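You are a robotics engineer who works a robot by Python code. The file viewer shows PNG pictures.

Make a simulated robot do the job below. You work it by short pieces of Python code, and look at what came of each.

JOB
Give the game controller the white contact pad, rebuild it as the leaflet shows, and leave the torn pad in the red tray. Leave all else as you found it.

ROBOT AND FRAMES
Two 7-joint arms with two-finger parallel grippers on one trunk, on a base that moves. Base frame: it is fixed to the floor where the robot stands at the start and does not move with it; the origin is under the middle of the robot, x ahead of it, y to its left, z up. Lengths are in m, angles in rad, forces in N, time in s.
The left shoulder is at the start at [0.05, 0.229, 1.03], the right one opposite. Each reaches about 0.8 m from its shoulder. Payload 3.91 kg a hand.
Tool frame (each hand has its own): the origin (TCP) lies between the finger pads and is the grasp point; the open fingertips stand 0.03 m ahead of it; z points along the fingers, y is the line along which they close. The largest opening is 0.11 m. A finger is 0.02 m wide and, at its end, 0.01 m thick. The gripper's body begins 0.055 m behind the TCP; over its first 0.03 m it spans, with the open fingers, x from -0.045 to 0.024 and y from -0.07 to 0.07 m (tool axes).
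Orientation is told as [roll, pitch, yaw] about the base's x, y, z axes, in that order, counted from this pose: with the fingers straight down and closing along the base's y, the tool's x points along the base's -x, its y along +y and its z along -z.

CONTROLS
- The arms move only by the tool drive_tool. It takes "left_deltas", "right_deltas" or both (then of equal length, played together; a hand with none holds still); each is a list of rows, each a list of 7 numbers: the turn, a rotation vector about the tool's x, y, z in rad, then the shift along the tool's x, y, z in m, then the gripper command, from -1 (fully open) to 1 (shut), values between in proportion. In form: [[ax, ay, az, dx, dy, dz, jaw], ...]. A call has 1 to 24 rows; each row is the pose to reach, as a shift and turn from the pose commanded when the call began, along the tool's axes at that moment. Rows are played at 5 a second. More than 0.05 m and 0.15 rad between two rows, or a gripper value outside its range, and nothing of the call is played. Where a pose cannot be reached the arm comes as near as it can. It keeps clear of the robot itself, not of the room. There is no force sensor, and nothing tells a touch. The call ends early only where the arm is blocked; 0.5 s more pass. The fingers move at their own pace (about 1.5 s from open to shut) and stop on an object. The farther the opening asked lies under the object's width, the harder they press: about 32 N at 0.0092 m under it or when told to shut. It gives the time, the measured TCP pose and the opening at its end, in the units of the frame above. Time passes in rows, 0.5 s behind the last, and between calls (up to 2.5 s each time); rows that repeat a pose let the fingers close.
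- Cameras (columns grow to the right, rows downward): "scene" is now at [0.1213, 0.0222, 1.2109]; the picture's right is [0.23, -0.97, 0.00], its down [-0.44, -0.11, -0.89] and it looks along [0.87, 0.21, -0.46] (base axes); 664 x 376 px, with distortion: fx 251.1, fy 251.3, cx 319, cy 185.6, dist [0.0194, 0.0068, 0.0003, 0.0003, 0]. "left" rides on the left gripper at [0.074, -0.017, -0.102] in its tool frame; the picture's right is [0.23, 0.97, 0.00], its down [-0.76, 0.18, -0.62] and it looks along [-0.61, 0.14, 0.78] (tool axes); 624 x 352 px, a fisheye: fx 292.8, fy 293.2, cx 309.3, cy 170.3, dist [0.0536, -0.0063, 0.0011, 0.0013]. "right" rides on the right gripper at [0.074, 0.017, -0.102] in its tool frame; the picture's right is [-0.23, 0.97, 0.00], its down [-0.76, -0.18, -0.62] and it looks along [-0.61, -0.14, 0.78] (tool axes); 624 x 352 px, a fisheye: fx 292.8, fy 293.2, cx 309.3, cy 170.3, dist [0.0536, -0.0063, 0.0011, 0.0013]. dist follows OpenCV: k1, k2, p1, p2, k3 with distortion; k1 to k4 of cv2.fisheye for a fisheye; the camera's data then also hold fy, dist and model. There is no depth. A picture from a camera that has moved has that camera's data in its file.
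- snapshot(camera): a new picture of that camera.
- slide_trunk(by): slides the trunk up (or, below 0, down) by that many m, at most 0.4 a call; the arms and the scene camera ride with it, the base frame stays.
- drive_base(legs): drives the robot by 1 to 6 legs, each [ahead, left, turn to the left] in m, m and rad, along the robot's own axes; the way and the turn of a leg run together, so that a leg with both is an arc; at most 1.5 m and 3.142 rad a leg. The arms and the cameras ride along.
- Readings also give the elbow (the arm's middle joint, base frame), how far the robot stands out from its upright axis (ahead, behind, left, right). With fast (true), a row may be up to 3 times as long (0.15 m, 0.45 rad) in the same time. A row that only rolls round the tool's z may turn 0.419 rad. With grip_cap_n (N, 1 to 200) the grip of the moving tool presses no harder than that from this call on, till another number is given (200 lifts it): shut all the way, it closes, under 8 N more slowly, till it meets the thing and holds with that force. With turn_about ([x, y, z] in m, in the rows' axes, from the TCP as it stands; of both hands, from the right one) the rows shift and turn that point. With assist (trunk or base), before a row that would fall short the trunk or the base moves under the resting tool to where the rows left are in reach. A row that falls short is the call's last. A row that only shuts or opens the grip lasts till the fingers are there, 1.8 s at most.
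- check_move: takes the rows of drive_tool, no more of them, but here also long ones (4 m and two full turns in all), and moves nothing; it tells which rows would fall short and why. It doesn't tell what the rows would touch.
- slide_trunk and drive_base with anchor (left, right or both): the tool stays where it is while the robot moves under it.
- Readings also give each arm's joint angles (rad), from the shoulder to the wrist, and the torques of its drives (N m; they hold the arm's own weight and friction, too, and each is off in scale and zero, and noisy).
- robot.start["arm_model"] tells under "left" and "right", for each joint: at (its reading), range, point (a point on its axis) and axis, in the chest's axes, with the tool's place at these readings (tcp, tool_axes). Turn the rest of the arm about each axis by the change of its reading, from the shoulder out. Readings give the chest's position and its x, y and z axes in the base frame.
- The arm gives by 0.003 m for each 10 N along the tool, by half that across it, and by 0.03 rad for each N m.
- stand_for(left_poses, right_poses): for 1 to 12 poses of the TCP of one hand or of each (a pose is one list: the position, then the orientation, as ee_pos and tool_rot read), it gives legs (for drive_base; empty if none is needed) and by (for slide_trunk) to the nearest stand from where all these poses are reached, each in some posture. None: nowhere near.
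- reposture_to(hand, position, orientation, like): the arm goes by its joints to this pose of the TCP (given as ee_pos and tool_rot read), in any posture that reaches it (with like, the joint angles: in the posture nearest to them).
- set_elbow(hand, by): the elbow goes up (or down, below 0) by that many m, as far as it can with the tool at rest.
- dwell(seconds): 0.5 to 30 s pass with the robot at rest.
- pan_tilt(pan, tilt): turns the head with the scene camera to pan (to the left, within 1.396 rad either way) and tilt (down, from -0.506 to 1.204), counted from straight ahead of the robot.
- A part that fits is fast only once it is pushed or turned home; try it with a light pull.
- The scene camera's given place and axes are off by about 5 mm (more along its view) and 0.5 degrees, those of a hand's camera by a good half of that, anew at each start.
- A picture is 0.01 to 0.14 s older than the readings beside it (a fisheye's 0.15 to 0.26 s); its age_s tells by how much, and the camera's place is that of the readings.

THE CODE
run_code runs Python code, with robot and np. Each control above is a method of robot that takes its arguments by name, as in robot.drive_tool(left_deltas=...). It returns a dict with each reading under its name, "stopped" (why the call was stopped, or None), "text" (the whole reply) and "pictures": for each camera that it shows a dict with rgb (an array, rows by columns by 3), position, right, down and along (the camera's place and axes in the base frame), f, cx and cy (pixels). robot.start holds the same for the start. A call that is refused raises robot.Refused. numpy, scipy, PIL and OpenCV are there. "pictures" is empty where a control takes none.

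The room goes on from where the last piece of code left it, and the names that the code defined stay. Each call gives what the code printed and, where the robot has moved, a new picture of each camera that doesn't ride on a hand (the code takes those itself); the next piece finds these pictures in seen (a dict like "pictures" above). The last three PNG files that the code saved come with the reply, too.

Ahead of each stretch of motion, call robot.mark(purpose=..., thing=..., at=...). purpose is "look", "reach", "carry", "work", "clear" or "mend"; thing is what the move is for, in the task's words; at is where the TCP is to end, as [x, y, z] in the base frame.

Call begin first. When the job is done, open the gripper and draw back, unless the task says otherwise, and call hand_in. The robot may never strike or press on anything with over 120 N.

Request:
begin()

```text
The code runs in /workdir/runs/start0.
time: 0.0
left_ee_pos: [0.4392, 0.3189, 0.9266]
left_tool_rot: [-0.001, -0.001, 0.001]
left_opening: 0.11
left_joint angles: [1.272, 1.018, -0.897, 1.808, 1.508, -2.011, 0.724]
left_joint torques: [10.51, 1.99, 6.61, 1.54, 0.07, 0.07, 0.09]
left_elbow: [0.2231, 0.4812, 0.9884]
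right_ee_pos: [0.5049, -0.1789, 0.9744]
right_tool_rot: [-0.001, -0.001, 0.001]
right_opening: 0.11
right_joint angles: [1.573, 0.567, -1.133, 1.482, -1.611, 2.009, -2.236]
right_joint torques: [15.01, -0.32, 4.51, -1.76, 0.09, -0.07, -0.35]
right_elbow: [0.3226, -0.3811, 1.035]
trunk travel left (down, up): [-0.25, 0.253]
robot x, y, heading: [-0.0039, 0.0024, -0.001]
stands out: [0.553, 0.295, 0.557, 0.453]
chest position: [0.0001, -0.0012, 1.0302]
chest axes: [[1.0, 0.0, 0.0], [0.0, 1.0, 0.0], [0.0, 0.0, 1.0]]
head pan, tilt: [0.236, 0.473]
at 0 s; pictures: scene
```

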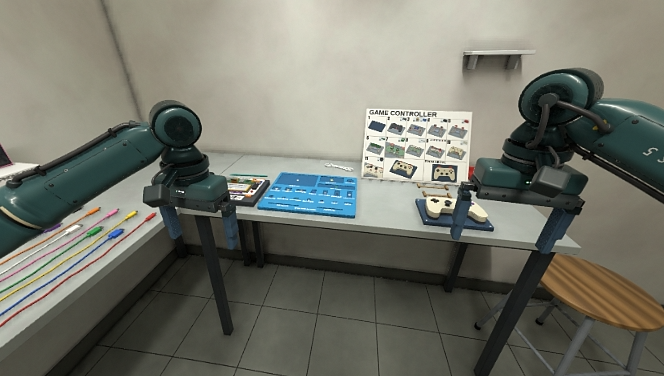

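```python
from PIL import Image
import cv2, os
print(robot.start.keys())
print(robot.start['arm_model'])
def save(p,name,scale=2,crop=None):
    im=Image.fromarray(p['rgb'])
    if crop: im=im.crop(crop)
    im=im.resize((int(im.width*scale),int(im.height*scale)),Image.LANCZOS)
    im.save(name)
r=robot.snapshot(camera='scene'); print(r['text'])
p=r['pictures']['scene']; print({k:v for k,v in p.items() if k!='rgb'})
save(p,'s.png',5,(200,90,520,260))
for c in ['left','right']:
    r=robot.snapshot(camera=c); p=r['pictures'][c]; print({k:v for k,v in p.items() if k!='rgb'}); save(p,c+'.png',2)
```

```text
dict_keys(['stopped', 'text', 'time', 'left_ee_pos', 'left_tool_rot', 'left_opening', 'left_joint angles', 'left_joint torques', 'left_elbow', 'right_ee_pos', 'right_tool_rot', 'right_opening', 'right_joint angles', 'right_joint torques', 'right_elbow', 'trunk travel left (down, up)', 'robot x, y, heading', 'stands out', 'chest position', 'chest axes', 'head pan, tilt', 'pictures', 'arm_model'])
{'left': {'at': [1.27165, 1.01665, -0.89745, 1.80816, 1.50814, -2.0101, 0.72431], 'range': [[-1.15192, 2.96706], [-0.40143, 2.56563], [-2.56563, 2.56563], [0.03491, 2.51327], [-2.86234, 2.86234], [-2.00713, 2.00713], [-3.00197, 3.00197]], 'point': [[0.05, 0.1646, 0.0], [0.05, 0.229, 0.0], [0.0968, 0.3081, -0.0144], [0.2222, 0.4844, -0.0401], [0.3009, 0.4414, -0.0004], [0.4392, 0.319, 0.0864], [0.4392, 0.3191, 0.0314]], 'axis': [[0.0, -1.0, 0.0], [0.2947, 0.0, 0.9556], [-0.5028, -0.8504, 0.1551], [0.2763, -0.3281, -0.9033], [-0.6778, 0.5998, -0.4252], [-0.6627, -0.7489, -0.0001], [0.0, -0.0001, 1.0]], 'slides': [False, False, False, False, False, False, False], 'tcp': [0.4392, 0.3191, -0.1036], 'tool_axes': [[-1.0, 0.0, 0.0], [0.0, 1.0, 0.0001], [0.0, 0.0001, -1.0]]}, 'right': {'at':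 [1.57202, 0.56653, -1.13202, 1.48178, -1.61146, 2.0087, -2.23524], 'range': [[-1.15192, 2.96706], [-0.40143, 2.56563], [-2.56563, 2.56563], [0.03491, 2.51327], [-2.86234, 2.86234], [-2.00713, 2.00713], [-3.00197, 3.00197]], 'point': [[0.05, -0.1646, 0.0], [0.05, -0.229, 0.0], [0.1285, -0.2789, 0.0001], [0.3213, -0.3801, 0.0088], [0.3908, -0.3237, 0.0488], [0.5048, -0.1782, 0.1353], [0.5048, -0.1782, 0.0803]], 'axis': [[0.0, -1.0, 0.0], [0.0013, 0.0, -1.0], [0.8438, -0.5367, 0.0011], [-0.2292, -0.3584, 0.905], [0.5585, 0.7131, 0.4239], [-0.7873, 0.6166, -0.0001], [0.0, -0.0002, -1.0]], 'slides': [False, False, False, False, False, False, False], 'tcp': [0.5047, -0.1783, -0.0547], 'tool_axes': [[-1.0, 0.0, 0.0], [0.0, 1.0, -0.0002], [0.0, -0.0002, -1.0]]}}
taken
{'position': array([0.1213, 0.0222, 1.2109]), 'right': array([ 0.2341, -0.9722,  0.    ]), 'down': array([-0.4432, -0.1067, -0.8901]), 'along': array([ 0.8653,  0.2083, -0.4559]), 'f': 251.1, 'cx': 319.0, 'cy': 185.6, 'fy': 251.3, 'dist': array([0.0194, 0.0068, 0.0003, 0.0003, 0.    ]), 'model': 'radial', 'age_s': 0.029}
{'position': array([0.3676, 0.3021, 1.0291]), 'right': array([-2.249e-01,  9.743e-01, -8.000e-04]), 'down': array([0.7619, 0.1763, 0.6232]), 'along': array([ 0.6074,  0.1395, -0.782 ]), 'f': 292.8, 'cx': 309.3, 'cy': 170.3, 'fy': 293.2, 'dist': array([ 0.0536, -0.0063,  0.0011,  0.0013]), 'model': 'fisheye', 'age_s': 0.217}
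{'position': array([ 0.4319, -0.1603,  1.078 ]), 'right': array([ 0.2278,  0.9737, -0.0014]), 'down': array([ 0.7623, -0.1775,  0.6224]), 'along': array([ 0.6058, -0.1429, -0.7826]), 'f': 292.8, 'cx': 309.3, 'cy': 170.3, 'fy': 293.2, 'dist': array([ 0.0536, -0.0063,  0.0011,  0.0013]), 'model': 'fisheye', 'age_s': 0.205}
at 0 s; pictures: s.png, left.png, right.png
```

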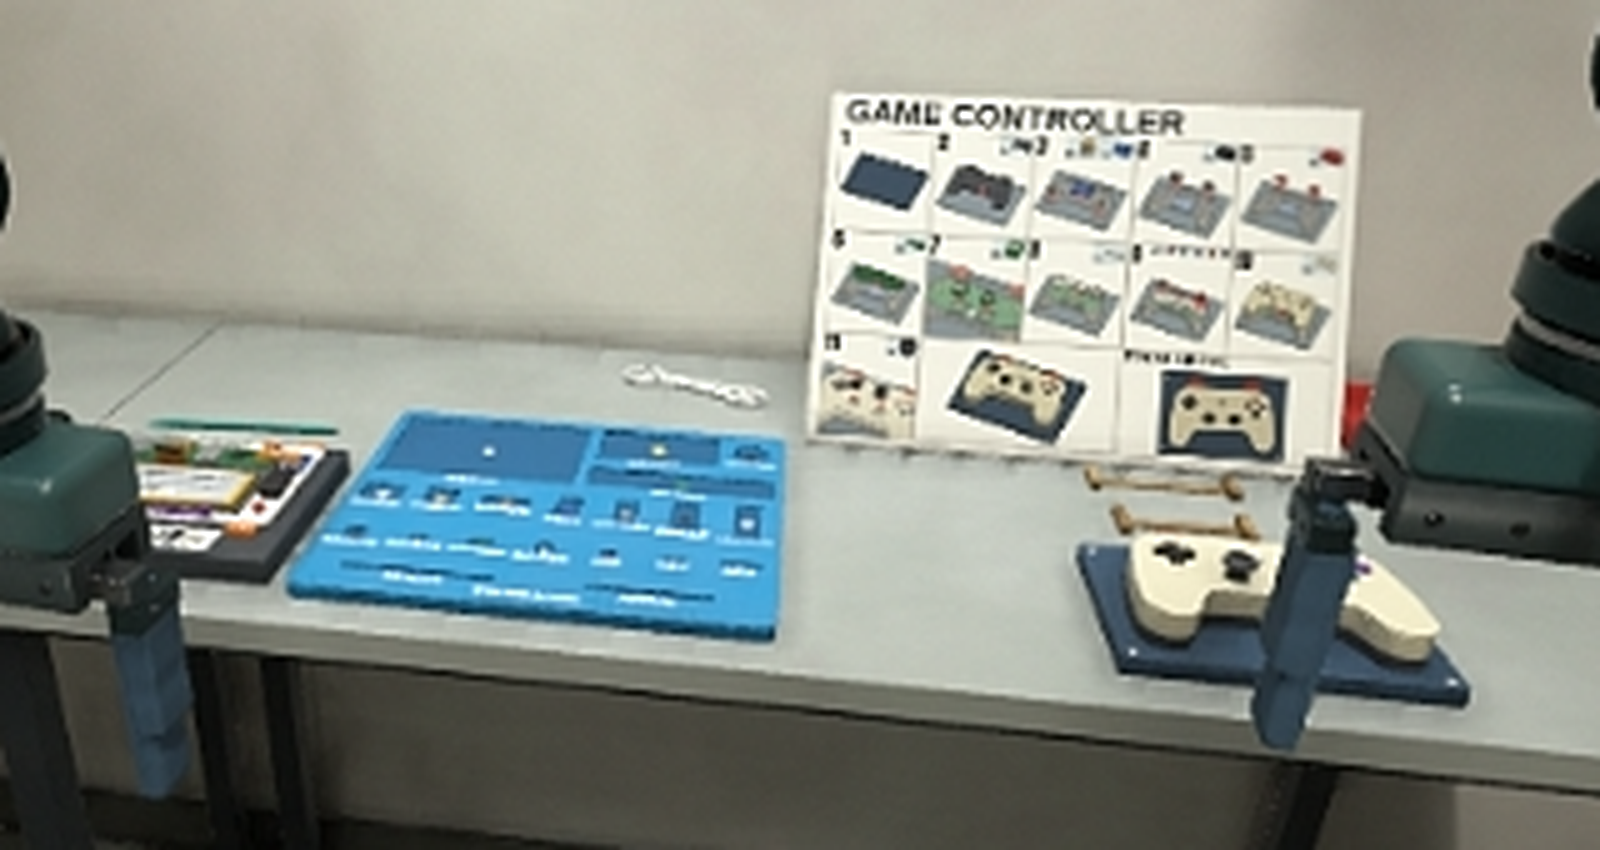

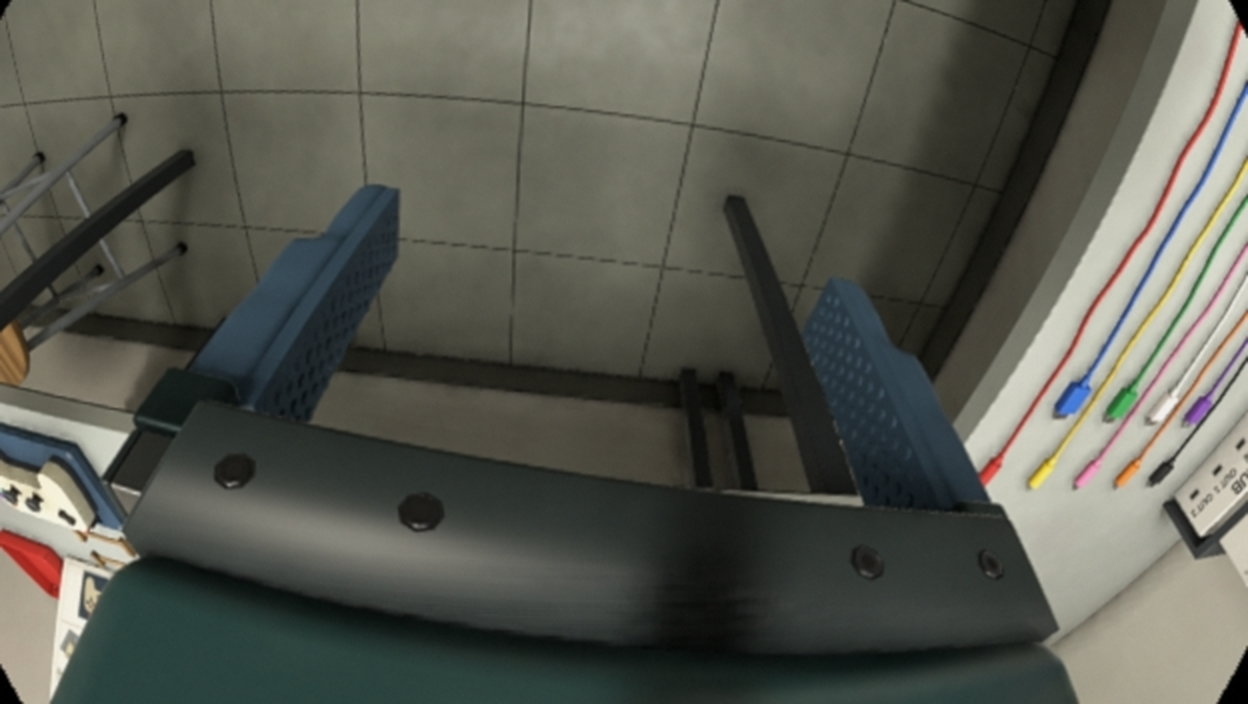

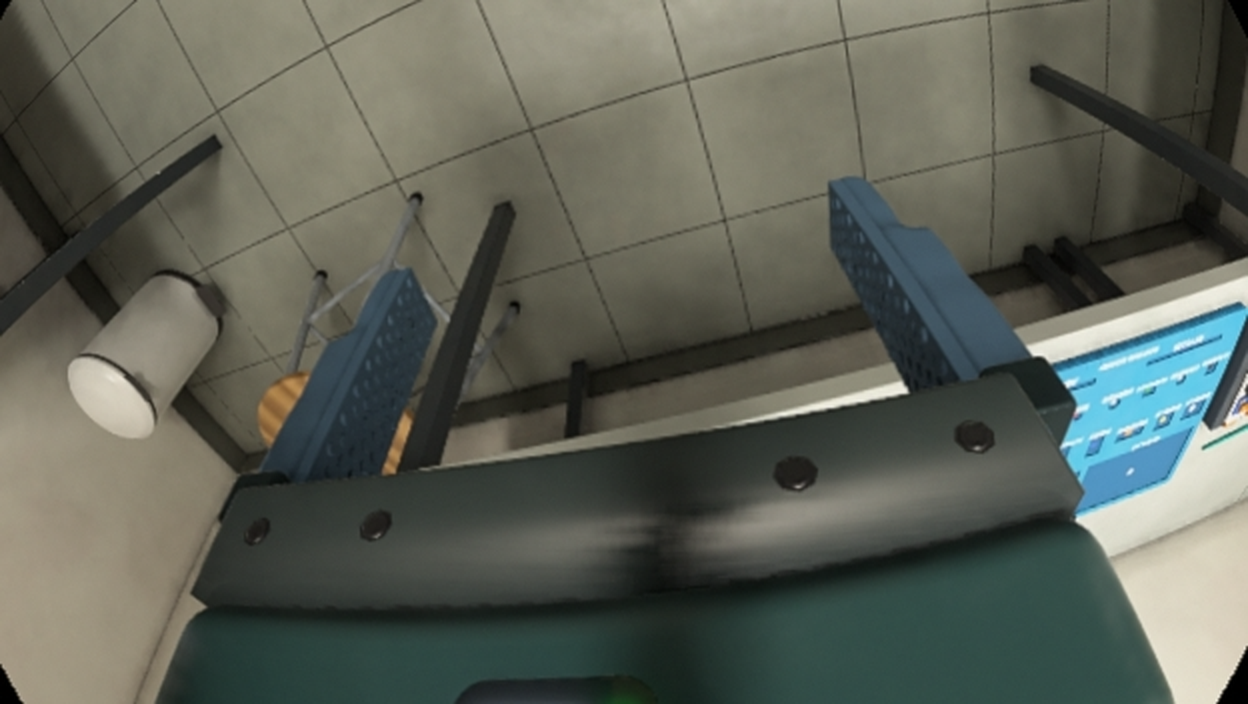

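```python
from scipy.spatial.transform import Rotation as Rot
def KD(p): return np.array([[p['f'],0,p['cx']],[0,p['fy'],p['cy']],[0,0,1.]]), np.array(p['dist'],float)
def Rc(p): return np.stack([p['right'],p['down'],p['along']],1)
def ray(p,u,v):
    K,D=KD(p); pt=np.array([[[u,v]]],float)
    if p['model']=='fisheye': n=cv2.fisheye.undistortPoints(pt,K,D)[0,0]
    else: n=cv2.undistortPoints(pt,K,D)[0,0]
    d=Rc(p)@np.array([n[0],n[1],1.]); return d/np.linalg.norm(d)
def onz(p,u,v,z):
    d=ray(p,u,v); o=np.array(p['position']); return o+d*(z-o[2])/d[2]
def proj(p,P):
    P=np.atleast_2d(np.array(P,float)); c=(P-np.array(p['position']))@Rc(p); K,D=KD(p)
    if p['model']=='fisheye':
        r=np.hypot(c[:,0],c[:,1]); th=np.arctan2(r,c[:,2]); td=th*(1+D[0]*th**2+D[1]*th**4+D[2]*th**6+D[3]*th**8)
        s=td/np.maximum(r,1e-12); return np.stack([K[0,0]*c[:,0]*s+K[0,2],K[1,1]*c[:,1]*s+K[1,2]],1)
    return cv2.projectPoints(c.reshape(-1,1,3),np.zeros(3),np.zeros(3),K,D)[0].reshape(-1,2)
def tri(obs):
    A=np.zeros((3,3)); b=np.zeros(3)
    for p,u,v in obs:
        d=ray(p,u,v); M=np.eye(3)-np.outer(d,d); A+=M; b+=M@np.array(p['position'])
    X=np.linalg.solve(A,b)
    return X,[np.round(proj(p,X)[0]-[u,v],1) for p,u,v in obs]
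S0=robot.snapshot(camera='scene')['pictures']['scene']
L0=robot.snapshot(camera='left')['pictures']['left']
R0=robot.snapshot(camera='right')['pictures']['right']
print(tri([(S0,200+488/5,90+451/5),(R0,1130/2,470/2)]))
print(tri([(S0,200+290/5,90+575/5),(R0,1240/2,304/2)]))
for n,(u,v) in dict(tl=(160,218),tr=(578,247),back=(360,160),mat=(355,215),ctl=(452,209),leaf1=(361,179),leaf2=(467,185)).items():
    print(n,onz(S0,u,v,0.75).round(3),onz(S0,u,v,0.8).round(3))
print(np.round([onz(S0,224,335,0),onz(R0,255,103,0),onz(R0,518,37,0),onz(L0,367,100,0)],3))
```

```text
(array([1.00630774, 0.32598754, 0.75873006]), [array([0., 0.]), array([0., 0.])])
(array([0.78326601, 0.39515521, 0.75556491]), [array([0.2, 1.8]), array([1.5, 2.5])])
tl [0.657 0.674 0.75 ] [0.599 0.603 0.8  ]
tr [ 0.809 -0.525  0.75 ] [ 0.734 -0.465  0.8  ]
back [1.318 0.099 0.75 ] [1.188 0.09  0.8  ]
mat [0.819 0.069 0.75 ] [0.743 0.064 0.8  ]
ctl [ 0.933 -0.246  0.75 ] [ 0.845 -0.217  0.8  ]
leaf1 [1.097 0.074 0.75 ] [0.992 0.068 0.8  ]
leaf2 [ 1.141 -0.343  0.75 ] [ 1.03  -0.304  0.8  ]
[[ 0.761  0.652  0.   ]
 [ 0.877 -0.493  0.   ]
 [ 0.785  0.629  0.   ]
 [ 0.779  0.625  0.   ]]
at 0 s; pictures: none, as the robot has not moved
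```

```python
print(onz(R0,108,72,0))
robot.mark(purpose='reach',thing='game controller',at=[0.92,-0.31,0.97])
r=robot.drive_base(legs=[[0.385,-0.22,0.126]]); print(r['text'])
r=robot.pan_tilt(pan=0.0,tilt=0.62); print(r['text'])
S1=robot.snapshot(camera='scene')['pictures']['scene']; save(S1,'s.png',2.5)
R1=robot.snapshot(camera='right')['pictures']['right']; save(R1,'r.png',2.5)
L1=robot.snapshot(camera='left')['pictures']['left']; save(L1,'l.png',2.5)
```

```text
[ 0.54649407 -1.07577054  0.        ]
time: 2.8
left_ee_pos: [0.7914, 0.1784, 0.927]
left_tool_rot: [0.001, 0.001, 0.126]
left_opening: 0.11
left_joint angles: [1.272, 1.016, -0.897, 1.808, 1.508, -2.011, 0.724]
left_joint torques: [10.28, 2.24, 6.7, 1.91, 0.09, 0.17, 0.07]
left_elbow: [0.5526, 0.316, 0.9883]
right_ee_pos: [0.9174, -0.3058, 0.976]
right_tool_rot: [0.001, 0.0, 0.127]
right_opening: 0.11
right_joint angles: [1.573, 0.565, -1.133, 1.482, -1.611, 2.009, -2.236]
right_joint torques: [14.68, -0.32, 4.4, -0.98, 0.02, -0.13, -0.24]
right_elbow: [0.7655, -0.5293, 1.037]
trunk travel left (down, up): [-0.25, 0.253]
robot x, y, heading: [0.3913, -0.1923, 0.125]
stands out: [0.552, 0.295, 0.557, 0.453]
chest position: [0.3951, -0.1927, 1.0308]
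chest axes: [[0.992, 0.126, 0.0003], [-0.126, 0.992, -0.0002], [-0.0003, 0.0002, 1.0]]
head pan, tilt: [0.236, 0.473]
time: 3.9
left_ee_pos: [0.7911, 0.1784, 0.9263]
left_tool_rot: [0.001, 0.001, 0.126]
left_opening: 0.11
left_joint angles: [1.272, 1.018, -0.897, 1.808, 1.508, -2.011, 0.724]
left_joint torques: [10.63, 2.02, 6.6, 1.44, 0.08, 0.08, 0.09]
left_elbow: [0.5526, 0.316, 0.9883]
right_ee_pos: [0.9196, -0.307, 0.975]
right_tool_rot: [0.001, 0.0, 0.125]
right_opening: 0.11
right_joint angles: [1.573, 0.567, -1.133, 1.482, -1.611, 2.009, -2.236]
right_joint torques: [15.35, -0.58, 4.34, -1.33, 0.11, -0.19, -0.31]
right_elbow: [0.7655, -0.5293, 1.037]
trunk travel left (down, up): [-0.25, 0.253]
robot x, y, heading: [0.3917, -0.1925, 0.125]
stands out: [0.553, 0.295, 0.557, 0.453]
chest position: [0.3955, -0.1937, 1.0304]
chest axes: [[0.992, 0.1261, 0.0], [-0.1261, 0.992, 0.0], [0.0, 0.0, 1.0]]
head pan, tilt: [0.0, 0.62]
at 4 s; pictures: scene, s.png, r.png, l.png
```

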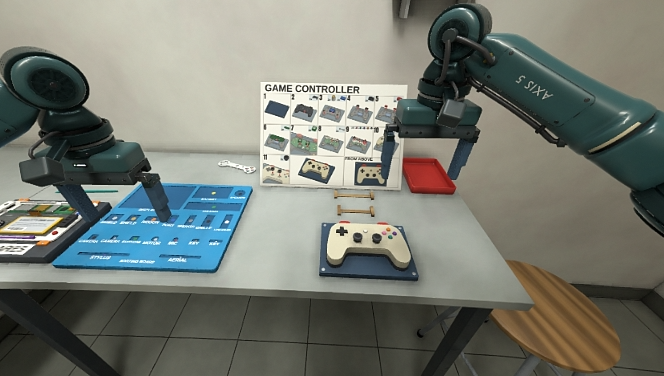

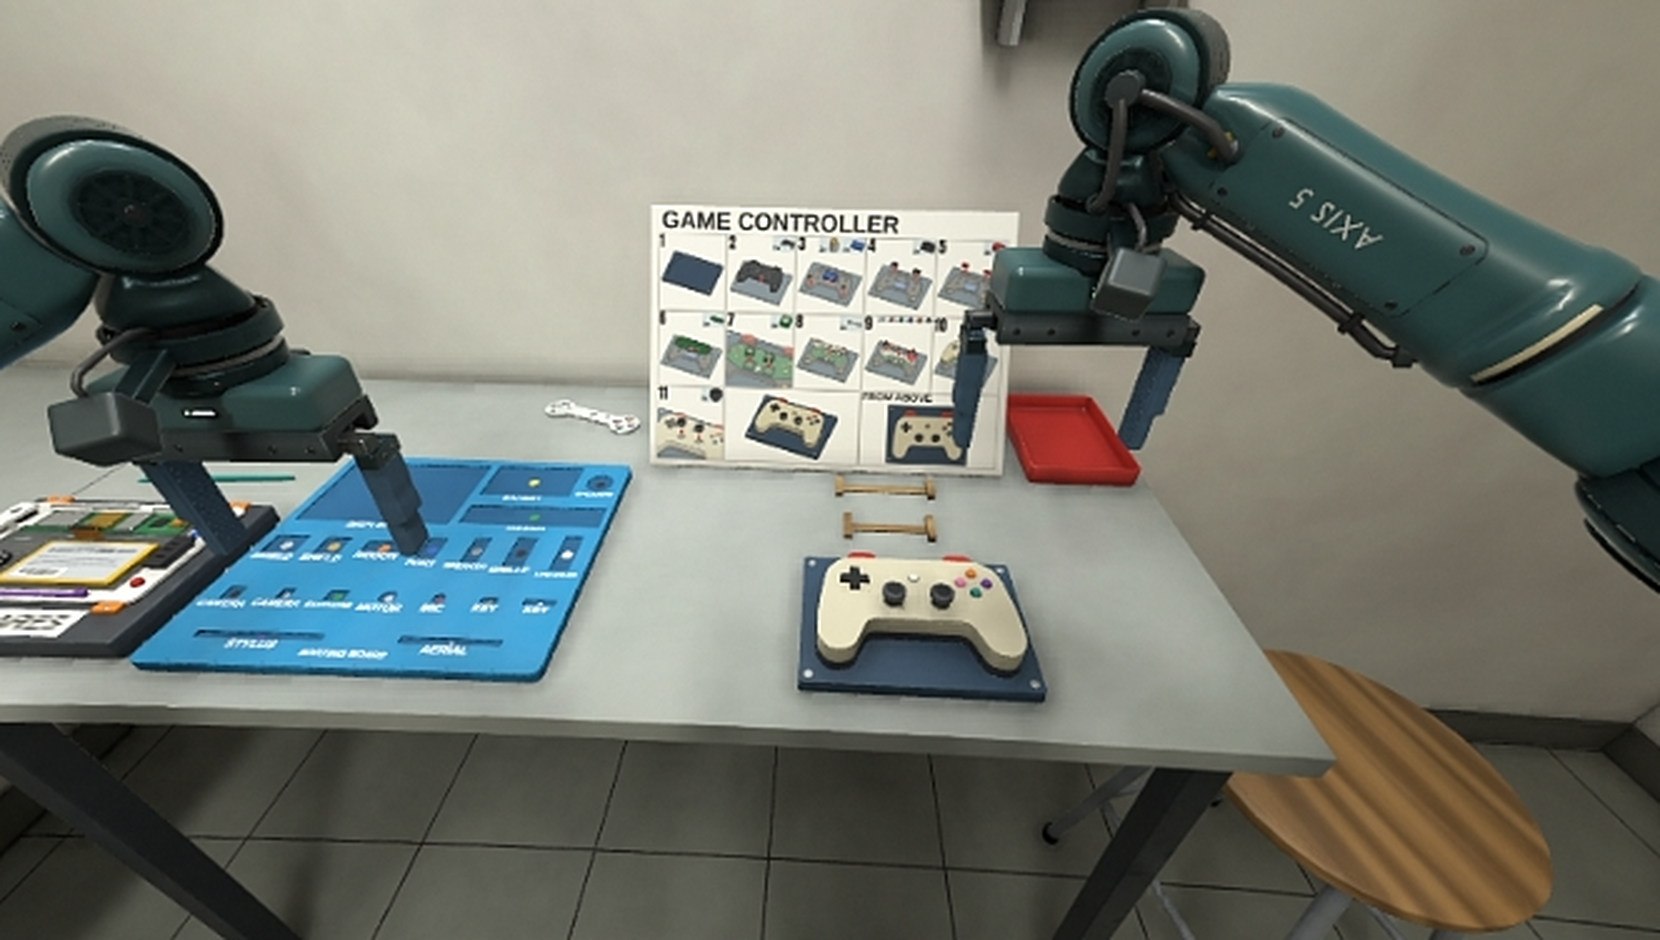

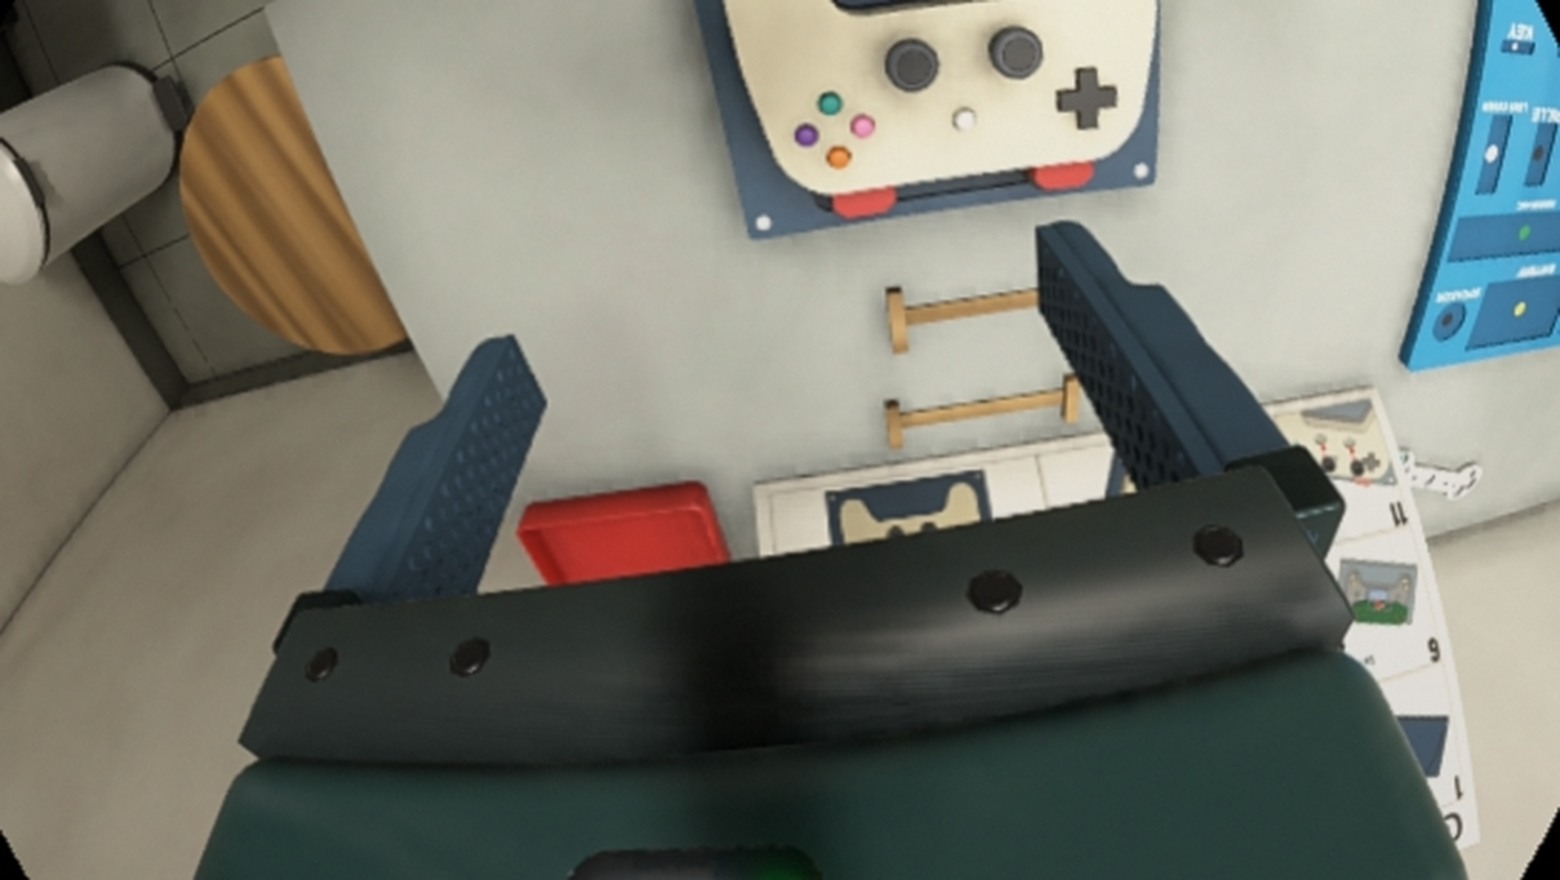

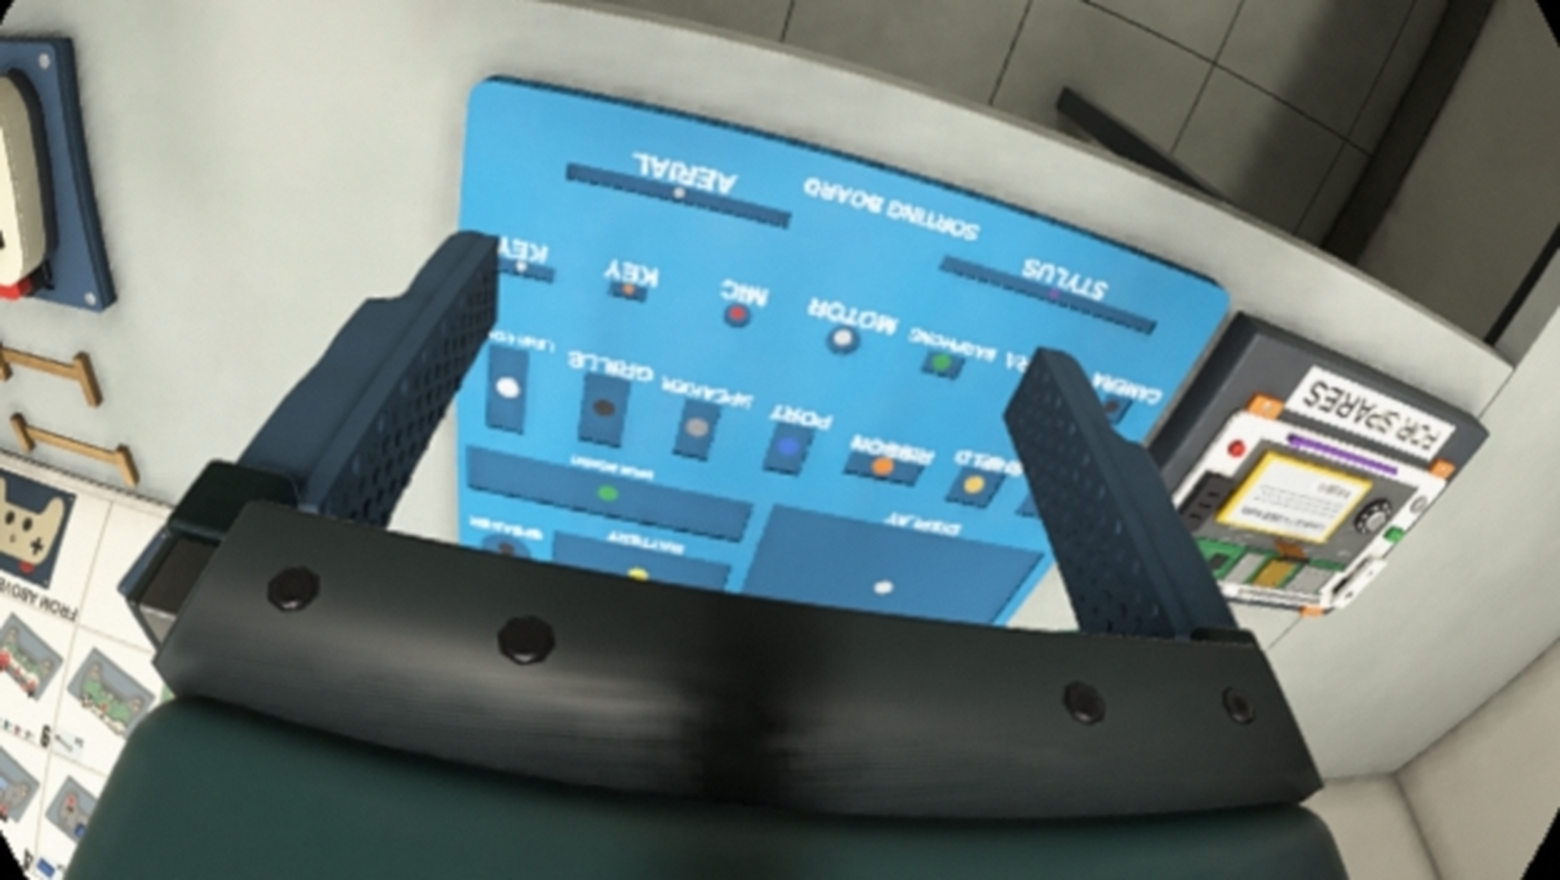

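```python
save(S1,'a.png',10,(255,78,412,195))
save(S1,'b.png',10,(305,180,435,290))
save(S1,'c.png',20,(210,150,270,182))
def T(a,b): 
    X,e=tri([(S1,a[0]/2.5,a[1]/2.5),(R1,b[0]/2.5,b[1]/2.5)]); return X.round(4),e
print('capL',T((895,592),(1016,51)));print('capR',T((942,595),(911,64)))
print('screwL',T((811,563),(1141,171)));print('screwR',T((1003,568),(763,222)))
print('home',T((913,578),(964,119)))
print('leaf BL',T((651,463),(1373,388)),'BR',T((1003,475),(754,485)))
print('tray',T((1138,473),(522,515)), T((1029,470),(703,486)))
```

```text
capL (array([ 0.896 , -0.2127,  0.7973]), [array([-0.5, -0.4]), array([-1.4, -0.7])])
capR (array([ 0.9005, -0.2528,  0.7942]), [array([-0.6, -0.4]), array([-1.4, -0.6])])
screwL (array([ 0.9605, -0.1347,  0.7587]), [array([-0.2, -0.3]), array([-0.6, -0.5])])
screwR (array([ 0.9735, -0.318 ,  0.7629]), [array([-1. , -0.4]), array([-2.1, -0.7])])
home (array([ 0.9258, -0.23  ,  0.7858]), [array([-0.4, -0.3]), array([-1.1, -0.6])])
leaf BL (array([1.1088, 0.0762, 0.7555]), [array([-0. , -0.1]), array([-0.1, -0.1])]) BR (array([ 1.1445, -0.3431,  0.752 ]), [array([-0.8, -0.5]), array([-1.7, -0.9])])
tray (array([ 1.1474, -0.4916,  0.7644]), [array([-1.2,  0.1]), array([-1.9,  0.2])]) (array([ 1.1222, -0.3666,  0.7758]), [array([-0.1, -0. ]), array([-0.2, -0. ])])
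at 4 s; pictures: a.png, b.png, c.png
```

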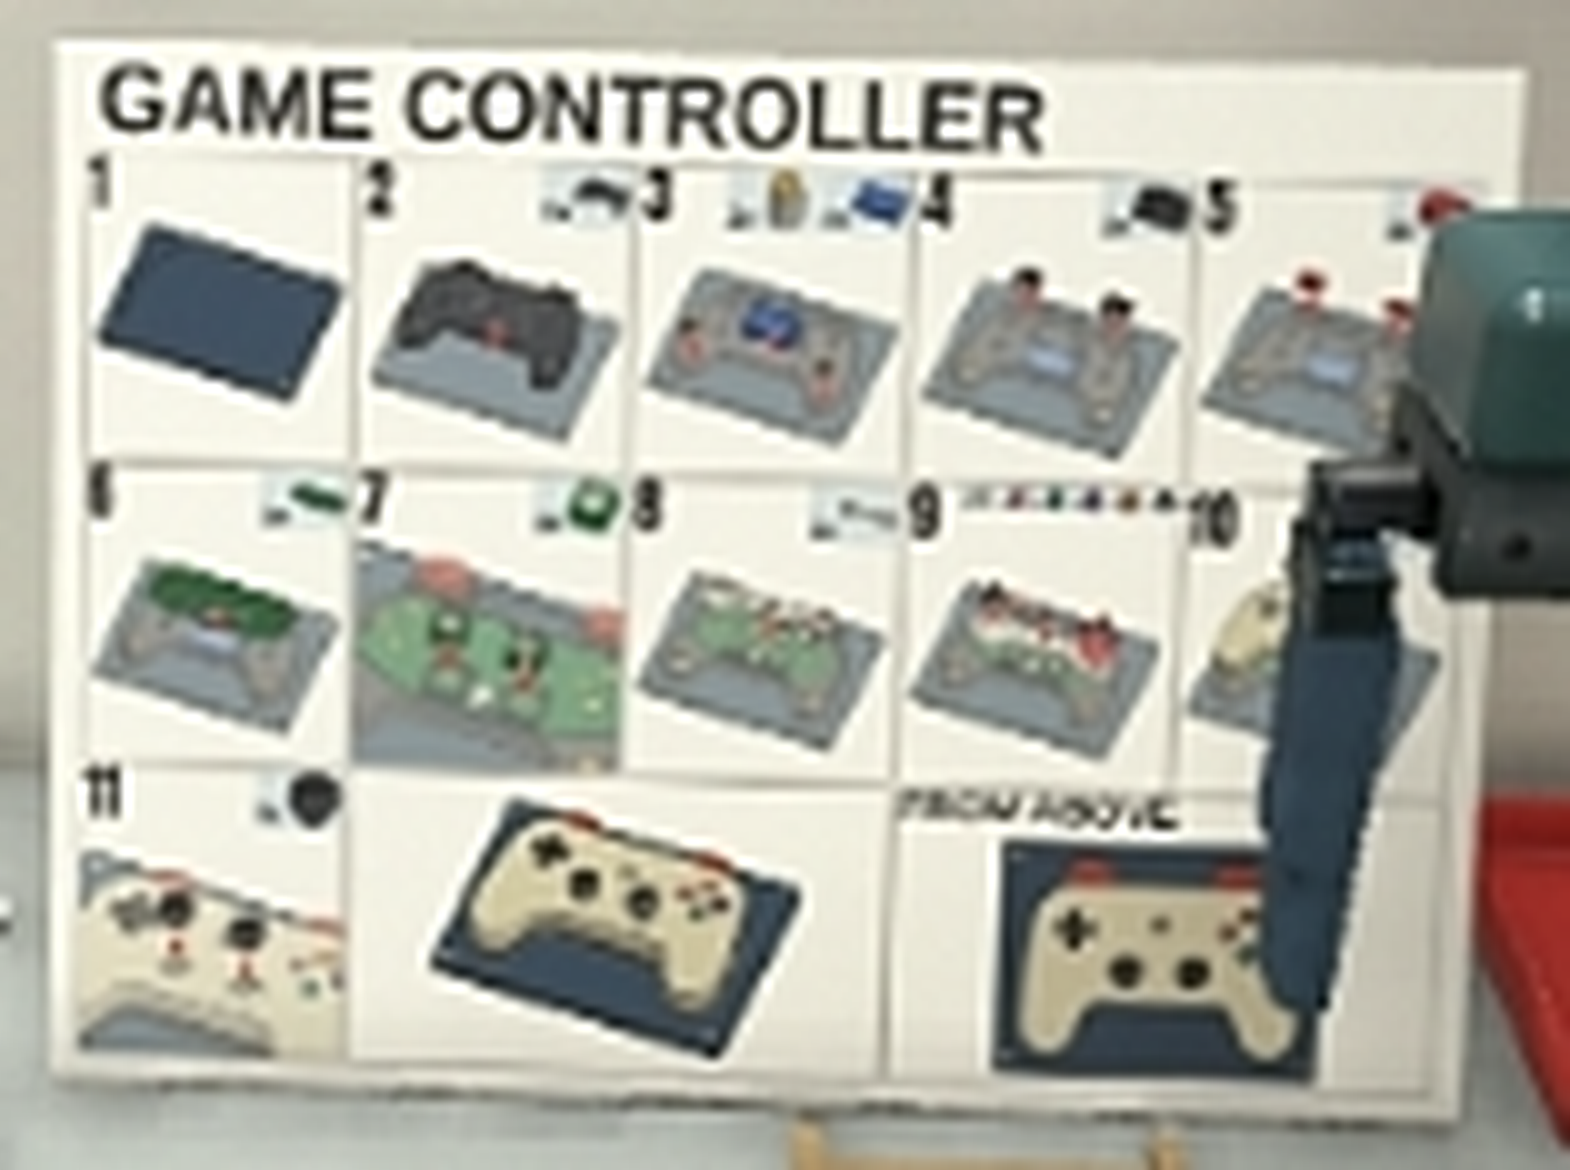

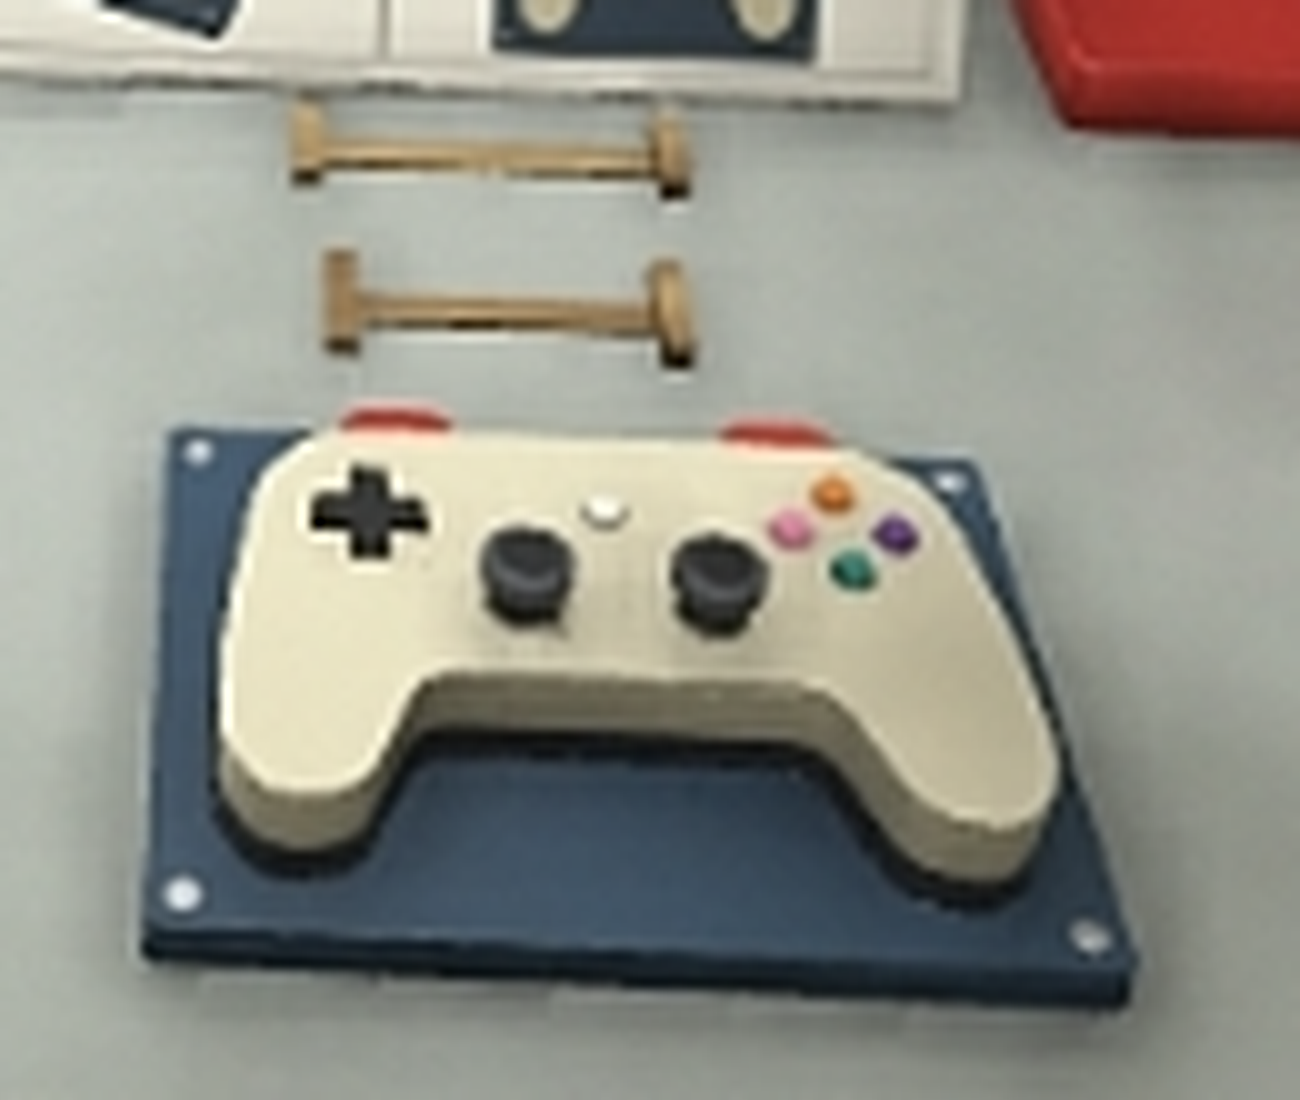

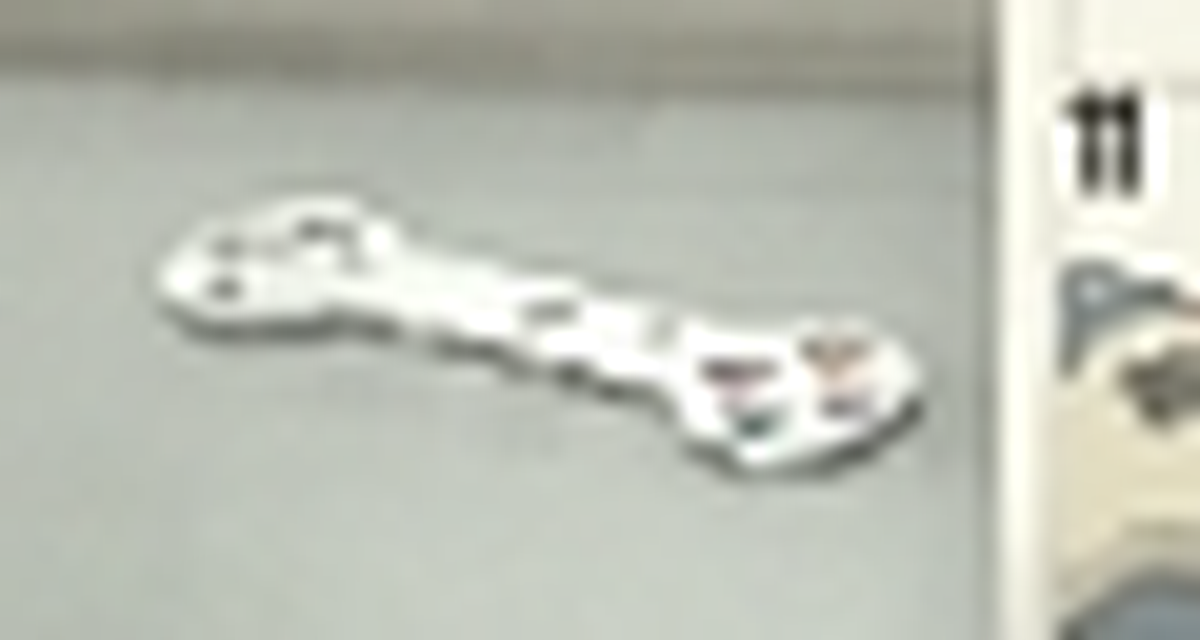

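```python
R00=np.diag([-1.,1,-1])
def RM(rpy): return Rot.from_euler('xyz',rpy).as_matrix()@R00
def RPY(R): return Rot.from_matrix(R@R00).as_euler('xyz')
ST={'r':r}; JAW={'left':-1.,'right':-1.}
def jw(o): return float(np.clip(1-2*o/0.11,-1,1))
def pose(h): return np.array(ST['r'][h+'_ee_pos'],float),RM(ST['r'][h+'_tool_rot'])
def brief(r,h):
    print('t',r['time'],h,np.round(r[h+'_ee_pos'],4),np.round(r[h+'_tool_rot'],3),'open',r[h+'_opening'],'stop',r['stopped']); print('   q',r[h+'_joint angles'],'tau',r[h+'_joint torques'],'trunk',r['chest position'][2])
from scipy.spatial.transform import Slerp
def path(h,wps,v=0.035,w=0.11,n=None,blend=True):
    """wps: list of (pos,rpy or None,opening or None[,step]); returns rows"""
    p0,Ra=pose(h); P=[p0];Rs=[Ra];J=[JAW[h]];T=[0.]
    for wp in wps:
        p=np.array(wp[0],float); R=Rs[-1] if wp[1] is None else (RM(wp[1]) if np.ndim(wp[1])==1 else wp[1]); j=J[-1] if wp[2] is None else jw(wp[2])
        vv=wp[3] if len(wp)>3 else v
        dt=max(np.linalg.norm(p-P[-1])/vv,Rot.from_matrix(Rs[-1].T@R).magnitude()/w,0.3)
        P.append(p);Rs.append(R);J.append(j);T.append(T[-1]+dt)
    P=np.array(P);T=np.array(T); sl=Slerp(T,Rot.from_matrix(Rs))
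    N=n or int(np.ceil(T[-1]+1.0))
    N=max(N,2)
    wts=np.ones(N); 
    if N>2: wts[0]=0.5; wts[-1]=0.5
    ts=np.minimum(np.cumsum(wts)/wts.sum()*T[-1],T[-1])
    rows=[]
    for t in ts:
        p=np.array([np.interp(t,T,P[:,k]) for k in range(3)]); R=sl(t).as_matrix()
        rows.append([*Rot.from_matrix(Ra.T@R).as_rotvec(),*(Ra.T@(p-p0)),float(np.interp(t,T,J))])
    return [[float(x) for x in row] for row in rows]
def play(h,rows,**kw):
    r=robot.drive_tool(**{h+'_deltas':rows},**kw); ST['r']=r; JAW[h]=rows[-1][6]; brief(r,h); return r
def go(h,wps,v=0.035,w=0.11,n=None,**kw):
    rows=path(h,wps,v,w,n); assert len(rows)<=24,len(rows); return play(h,rows,**kw)
def chk(h,wps,**kw):
    rows=path(h,wps,**kw); print(len(rows),robot.check_move(**{h+'_deltas':rows[:24]})['text'])
PIC={}
def snap(c,name):
    p=robot.snapshot(camera=c)['pictures'][c]
    if c!='scene': p['tcp']=pose(c); p['open']=ST['r'][c+'_opening']
    PIC[name]=p; return p
R1['tcp']=pose('right'); L1['tcp']=pose('left'); PIC.update(R1=R1,L1=L1,S1=S1,S0=S0)
print('pad',tri([(S0,200+745/5,90+395/5),(S1,210+800/20,150+385/20)]), onz(S1,210+800/20,150+385/20,0.755),onz(S1,210+280/20,150+265/20,0.755))
print('tray',[onz(S1,u/2.5,v/2.5,0.775).round(3) for u,v in [(1138,470),(1029,468),(1005,395),(1092,396)]])
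print('table',[onz(S1,u/2.5,v/2.5,0.75).round(3) for u,v in [(1335,760),(0,705),(600,725),(500,388)]])
print('mat',[onz(S1,u/2.5,v/2.5,0.758).round(3) for u,v in [(545,675),(632,466),(350,459),(133,660)]])
print(robot.stand_for(left_poses=[[1.19,0.17,0.78,0,0,-1.6],[0.92,-0.23,0.8,0,0,-1.5]],right_poses=[[0.9,-0.23,0.8,0,0,0.1],[1.19,-0.42,0.8,0,0,1.6]]))
chk('right',[([1.04,-0.16,0.93],[0,-0.78,0.125],None)])
```

```text
pad (array([1.1948551 , 0.13898307, 0.75136473]), [array([-0.2, -0.5]), array([0.4, 0.7])]) [1.19354549 0.13936581 0.755     ] [1.21999689 0.24170135 0.755     ]
tray [array([ 1.139, -0.489,  0.775]), array([ 1.127, -0.368,  0.775]), array([ 1.298, -0.365,  0.775]), array([ 1.309, -0.481,  0.775])]
table [array([ 0.818, -0.534,  0.75 ]), array([0.741, 0.473, 0.75 ]), array([0.773, 0.008, 0.75 ]), array([1.272, 0.358, 0.75 ])]
mat [array([0.806, 0.066, 0.758]), array([1.096, 0.095, 0.758]), array([1.068, 0.436, 0.758]), array([0.782, 0.406, 0.758])]
{'stopped': None, 'text': 'legs: [[0.225, 0.0, 0.0]]\nby: 0.0', 'legs': [[0.225, 0.0, 0.0]], 'by': 0.0, 'pictures': {}}
9 every row is in reach
at 4 s; pictures: scene
```

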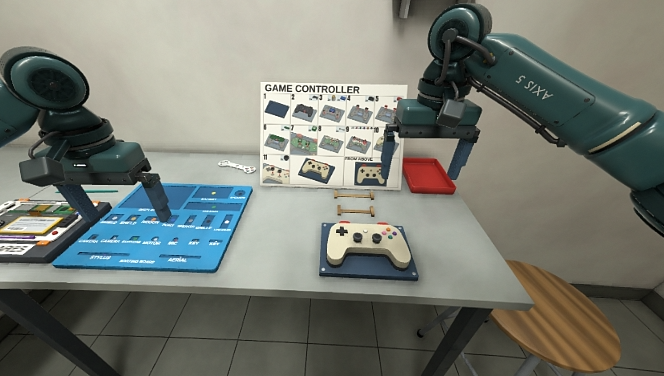

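```python
robot.mark(purpose='look',thing='leaflet',at=[1.04,-0.17,0.93])
go('right',[([1.04,-0.17,0.93],[0,-0.78,0.125],None)])
p=snap('right','leaf')
Image.fromarray(p['rgb'][::-1,::-1]).resize((624*3,352*3),Image.LANCZOS).save('a.png')
```

```text
t 6.2 right [ 1.0374 -0.17    0.9303] [-0.008 -0.774  0.127] open 0.11 stop None
   q [1.564, 0.33, -1.452, 1.417, -2.29, 1.33, -2.007] tau [17.39, -1.13, 5.67, -1.87, -0.34, -0.45, -0.44] trunk 1.0315
at 6 s; pictures: scene, a.png
```

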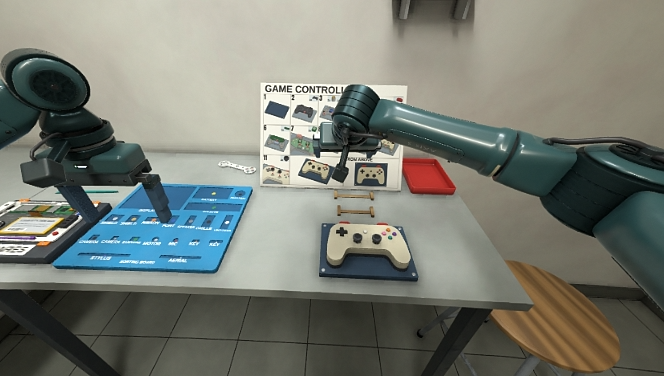

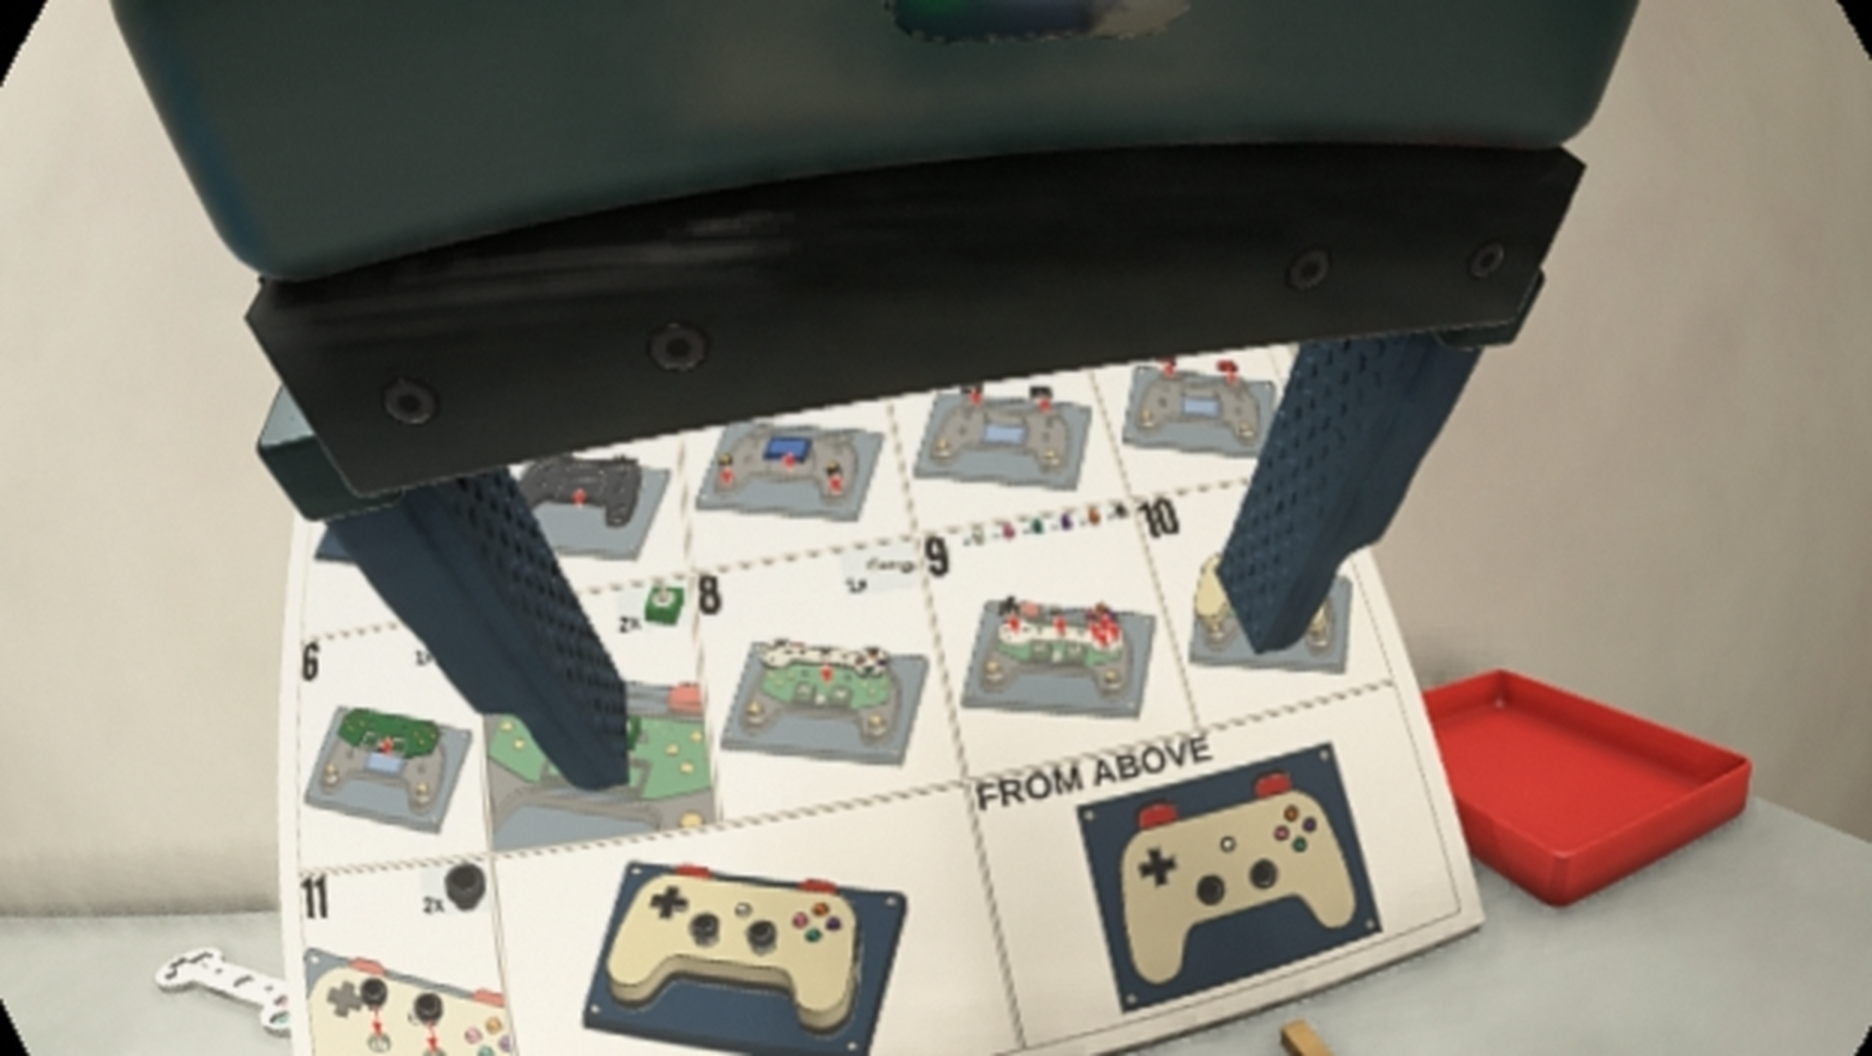

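```python
def snapavg(c,name,n=6):
    ps=[robot.snapshot(camera=c)['pictures'][c] for _ in range(n)]
    p=dict(ps[-1]); p['rgb']=np.mean([q['rgb'].astype(float) for q in ps],0).round().astype(np.uint8)
    if c!='scene': p['tcp']=pose(c); p['open']=ST['r'][c+'_opening']
    PIC[name]=p; return p
p=snapavg('right','leaf')
im=Image.fromarray(p['rgb'][::-1,::-1])
im.crop((228,160,400,265)).resize((1720,1050),Image.BICUBIC).save('a.png')
im.crop((40,275,180,352)).resize((1680,924),Image.BICUBIC).save('b.png')
im.crop((185,235,475,352)).resize((1740,702),Image.BICUBIC).save('c.png')
```

```text
at 6 s; pictures: a.png, b.png, c.png
```

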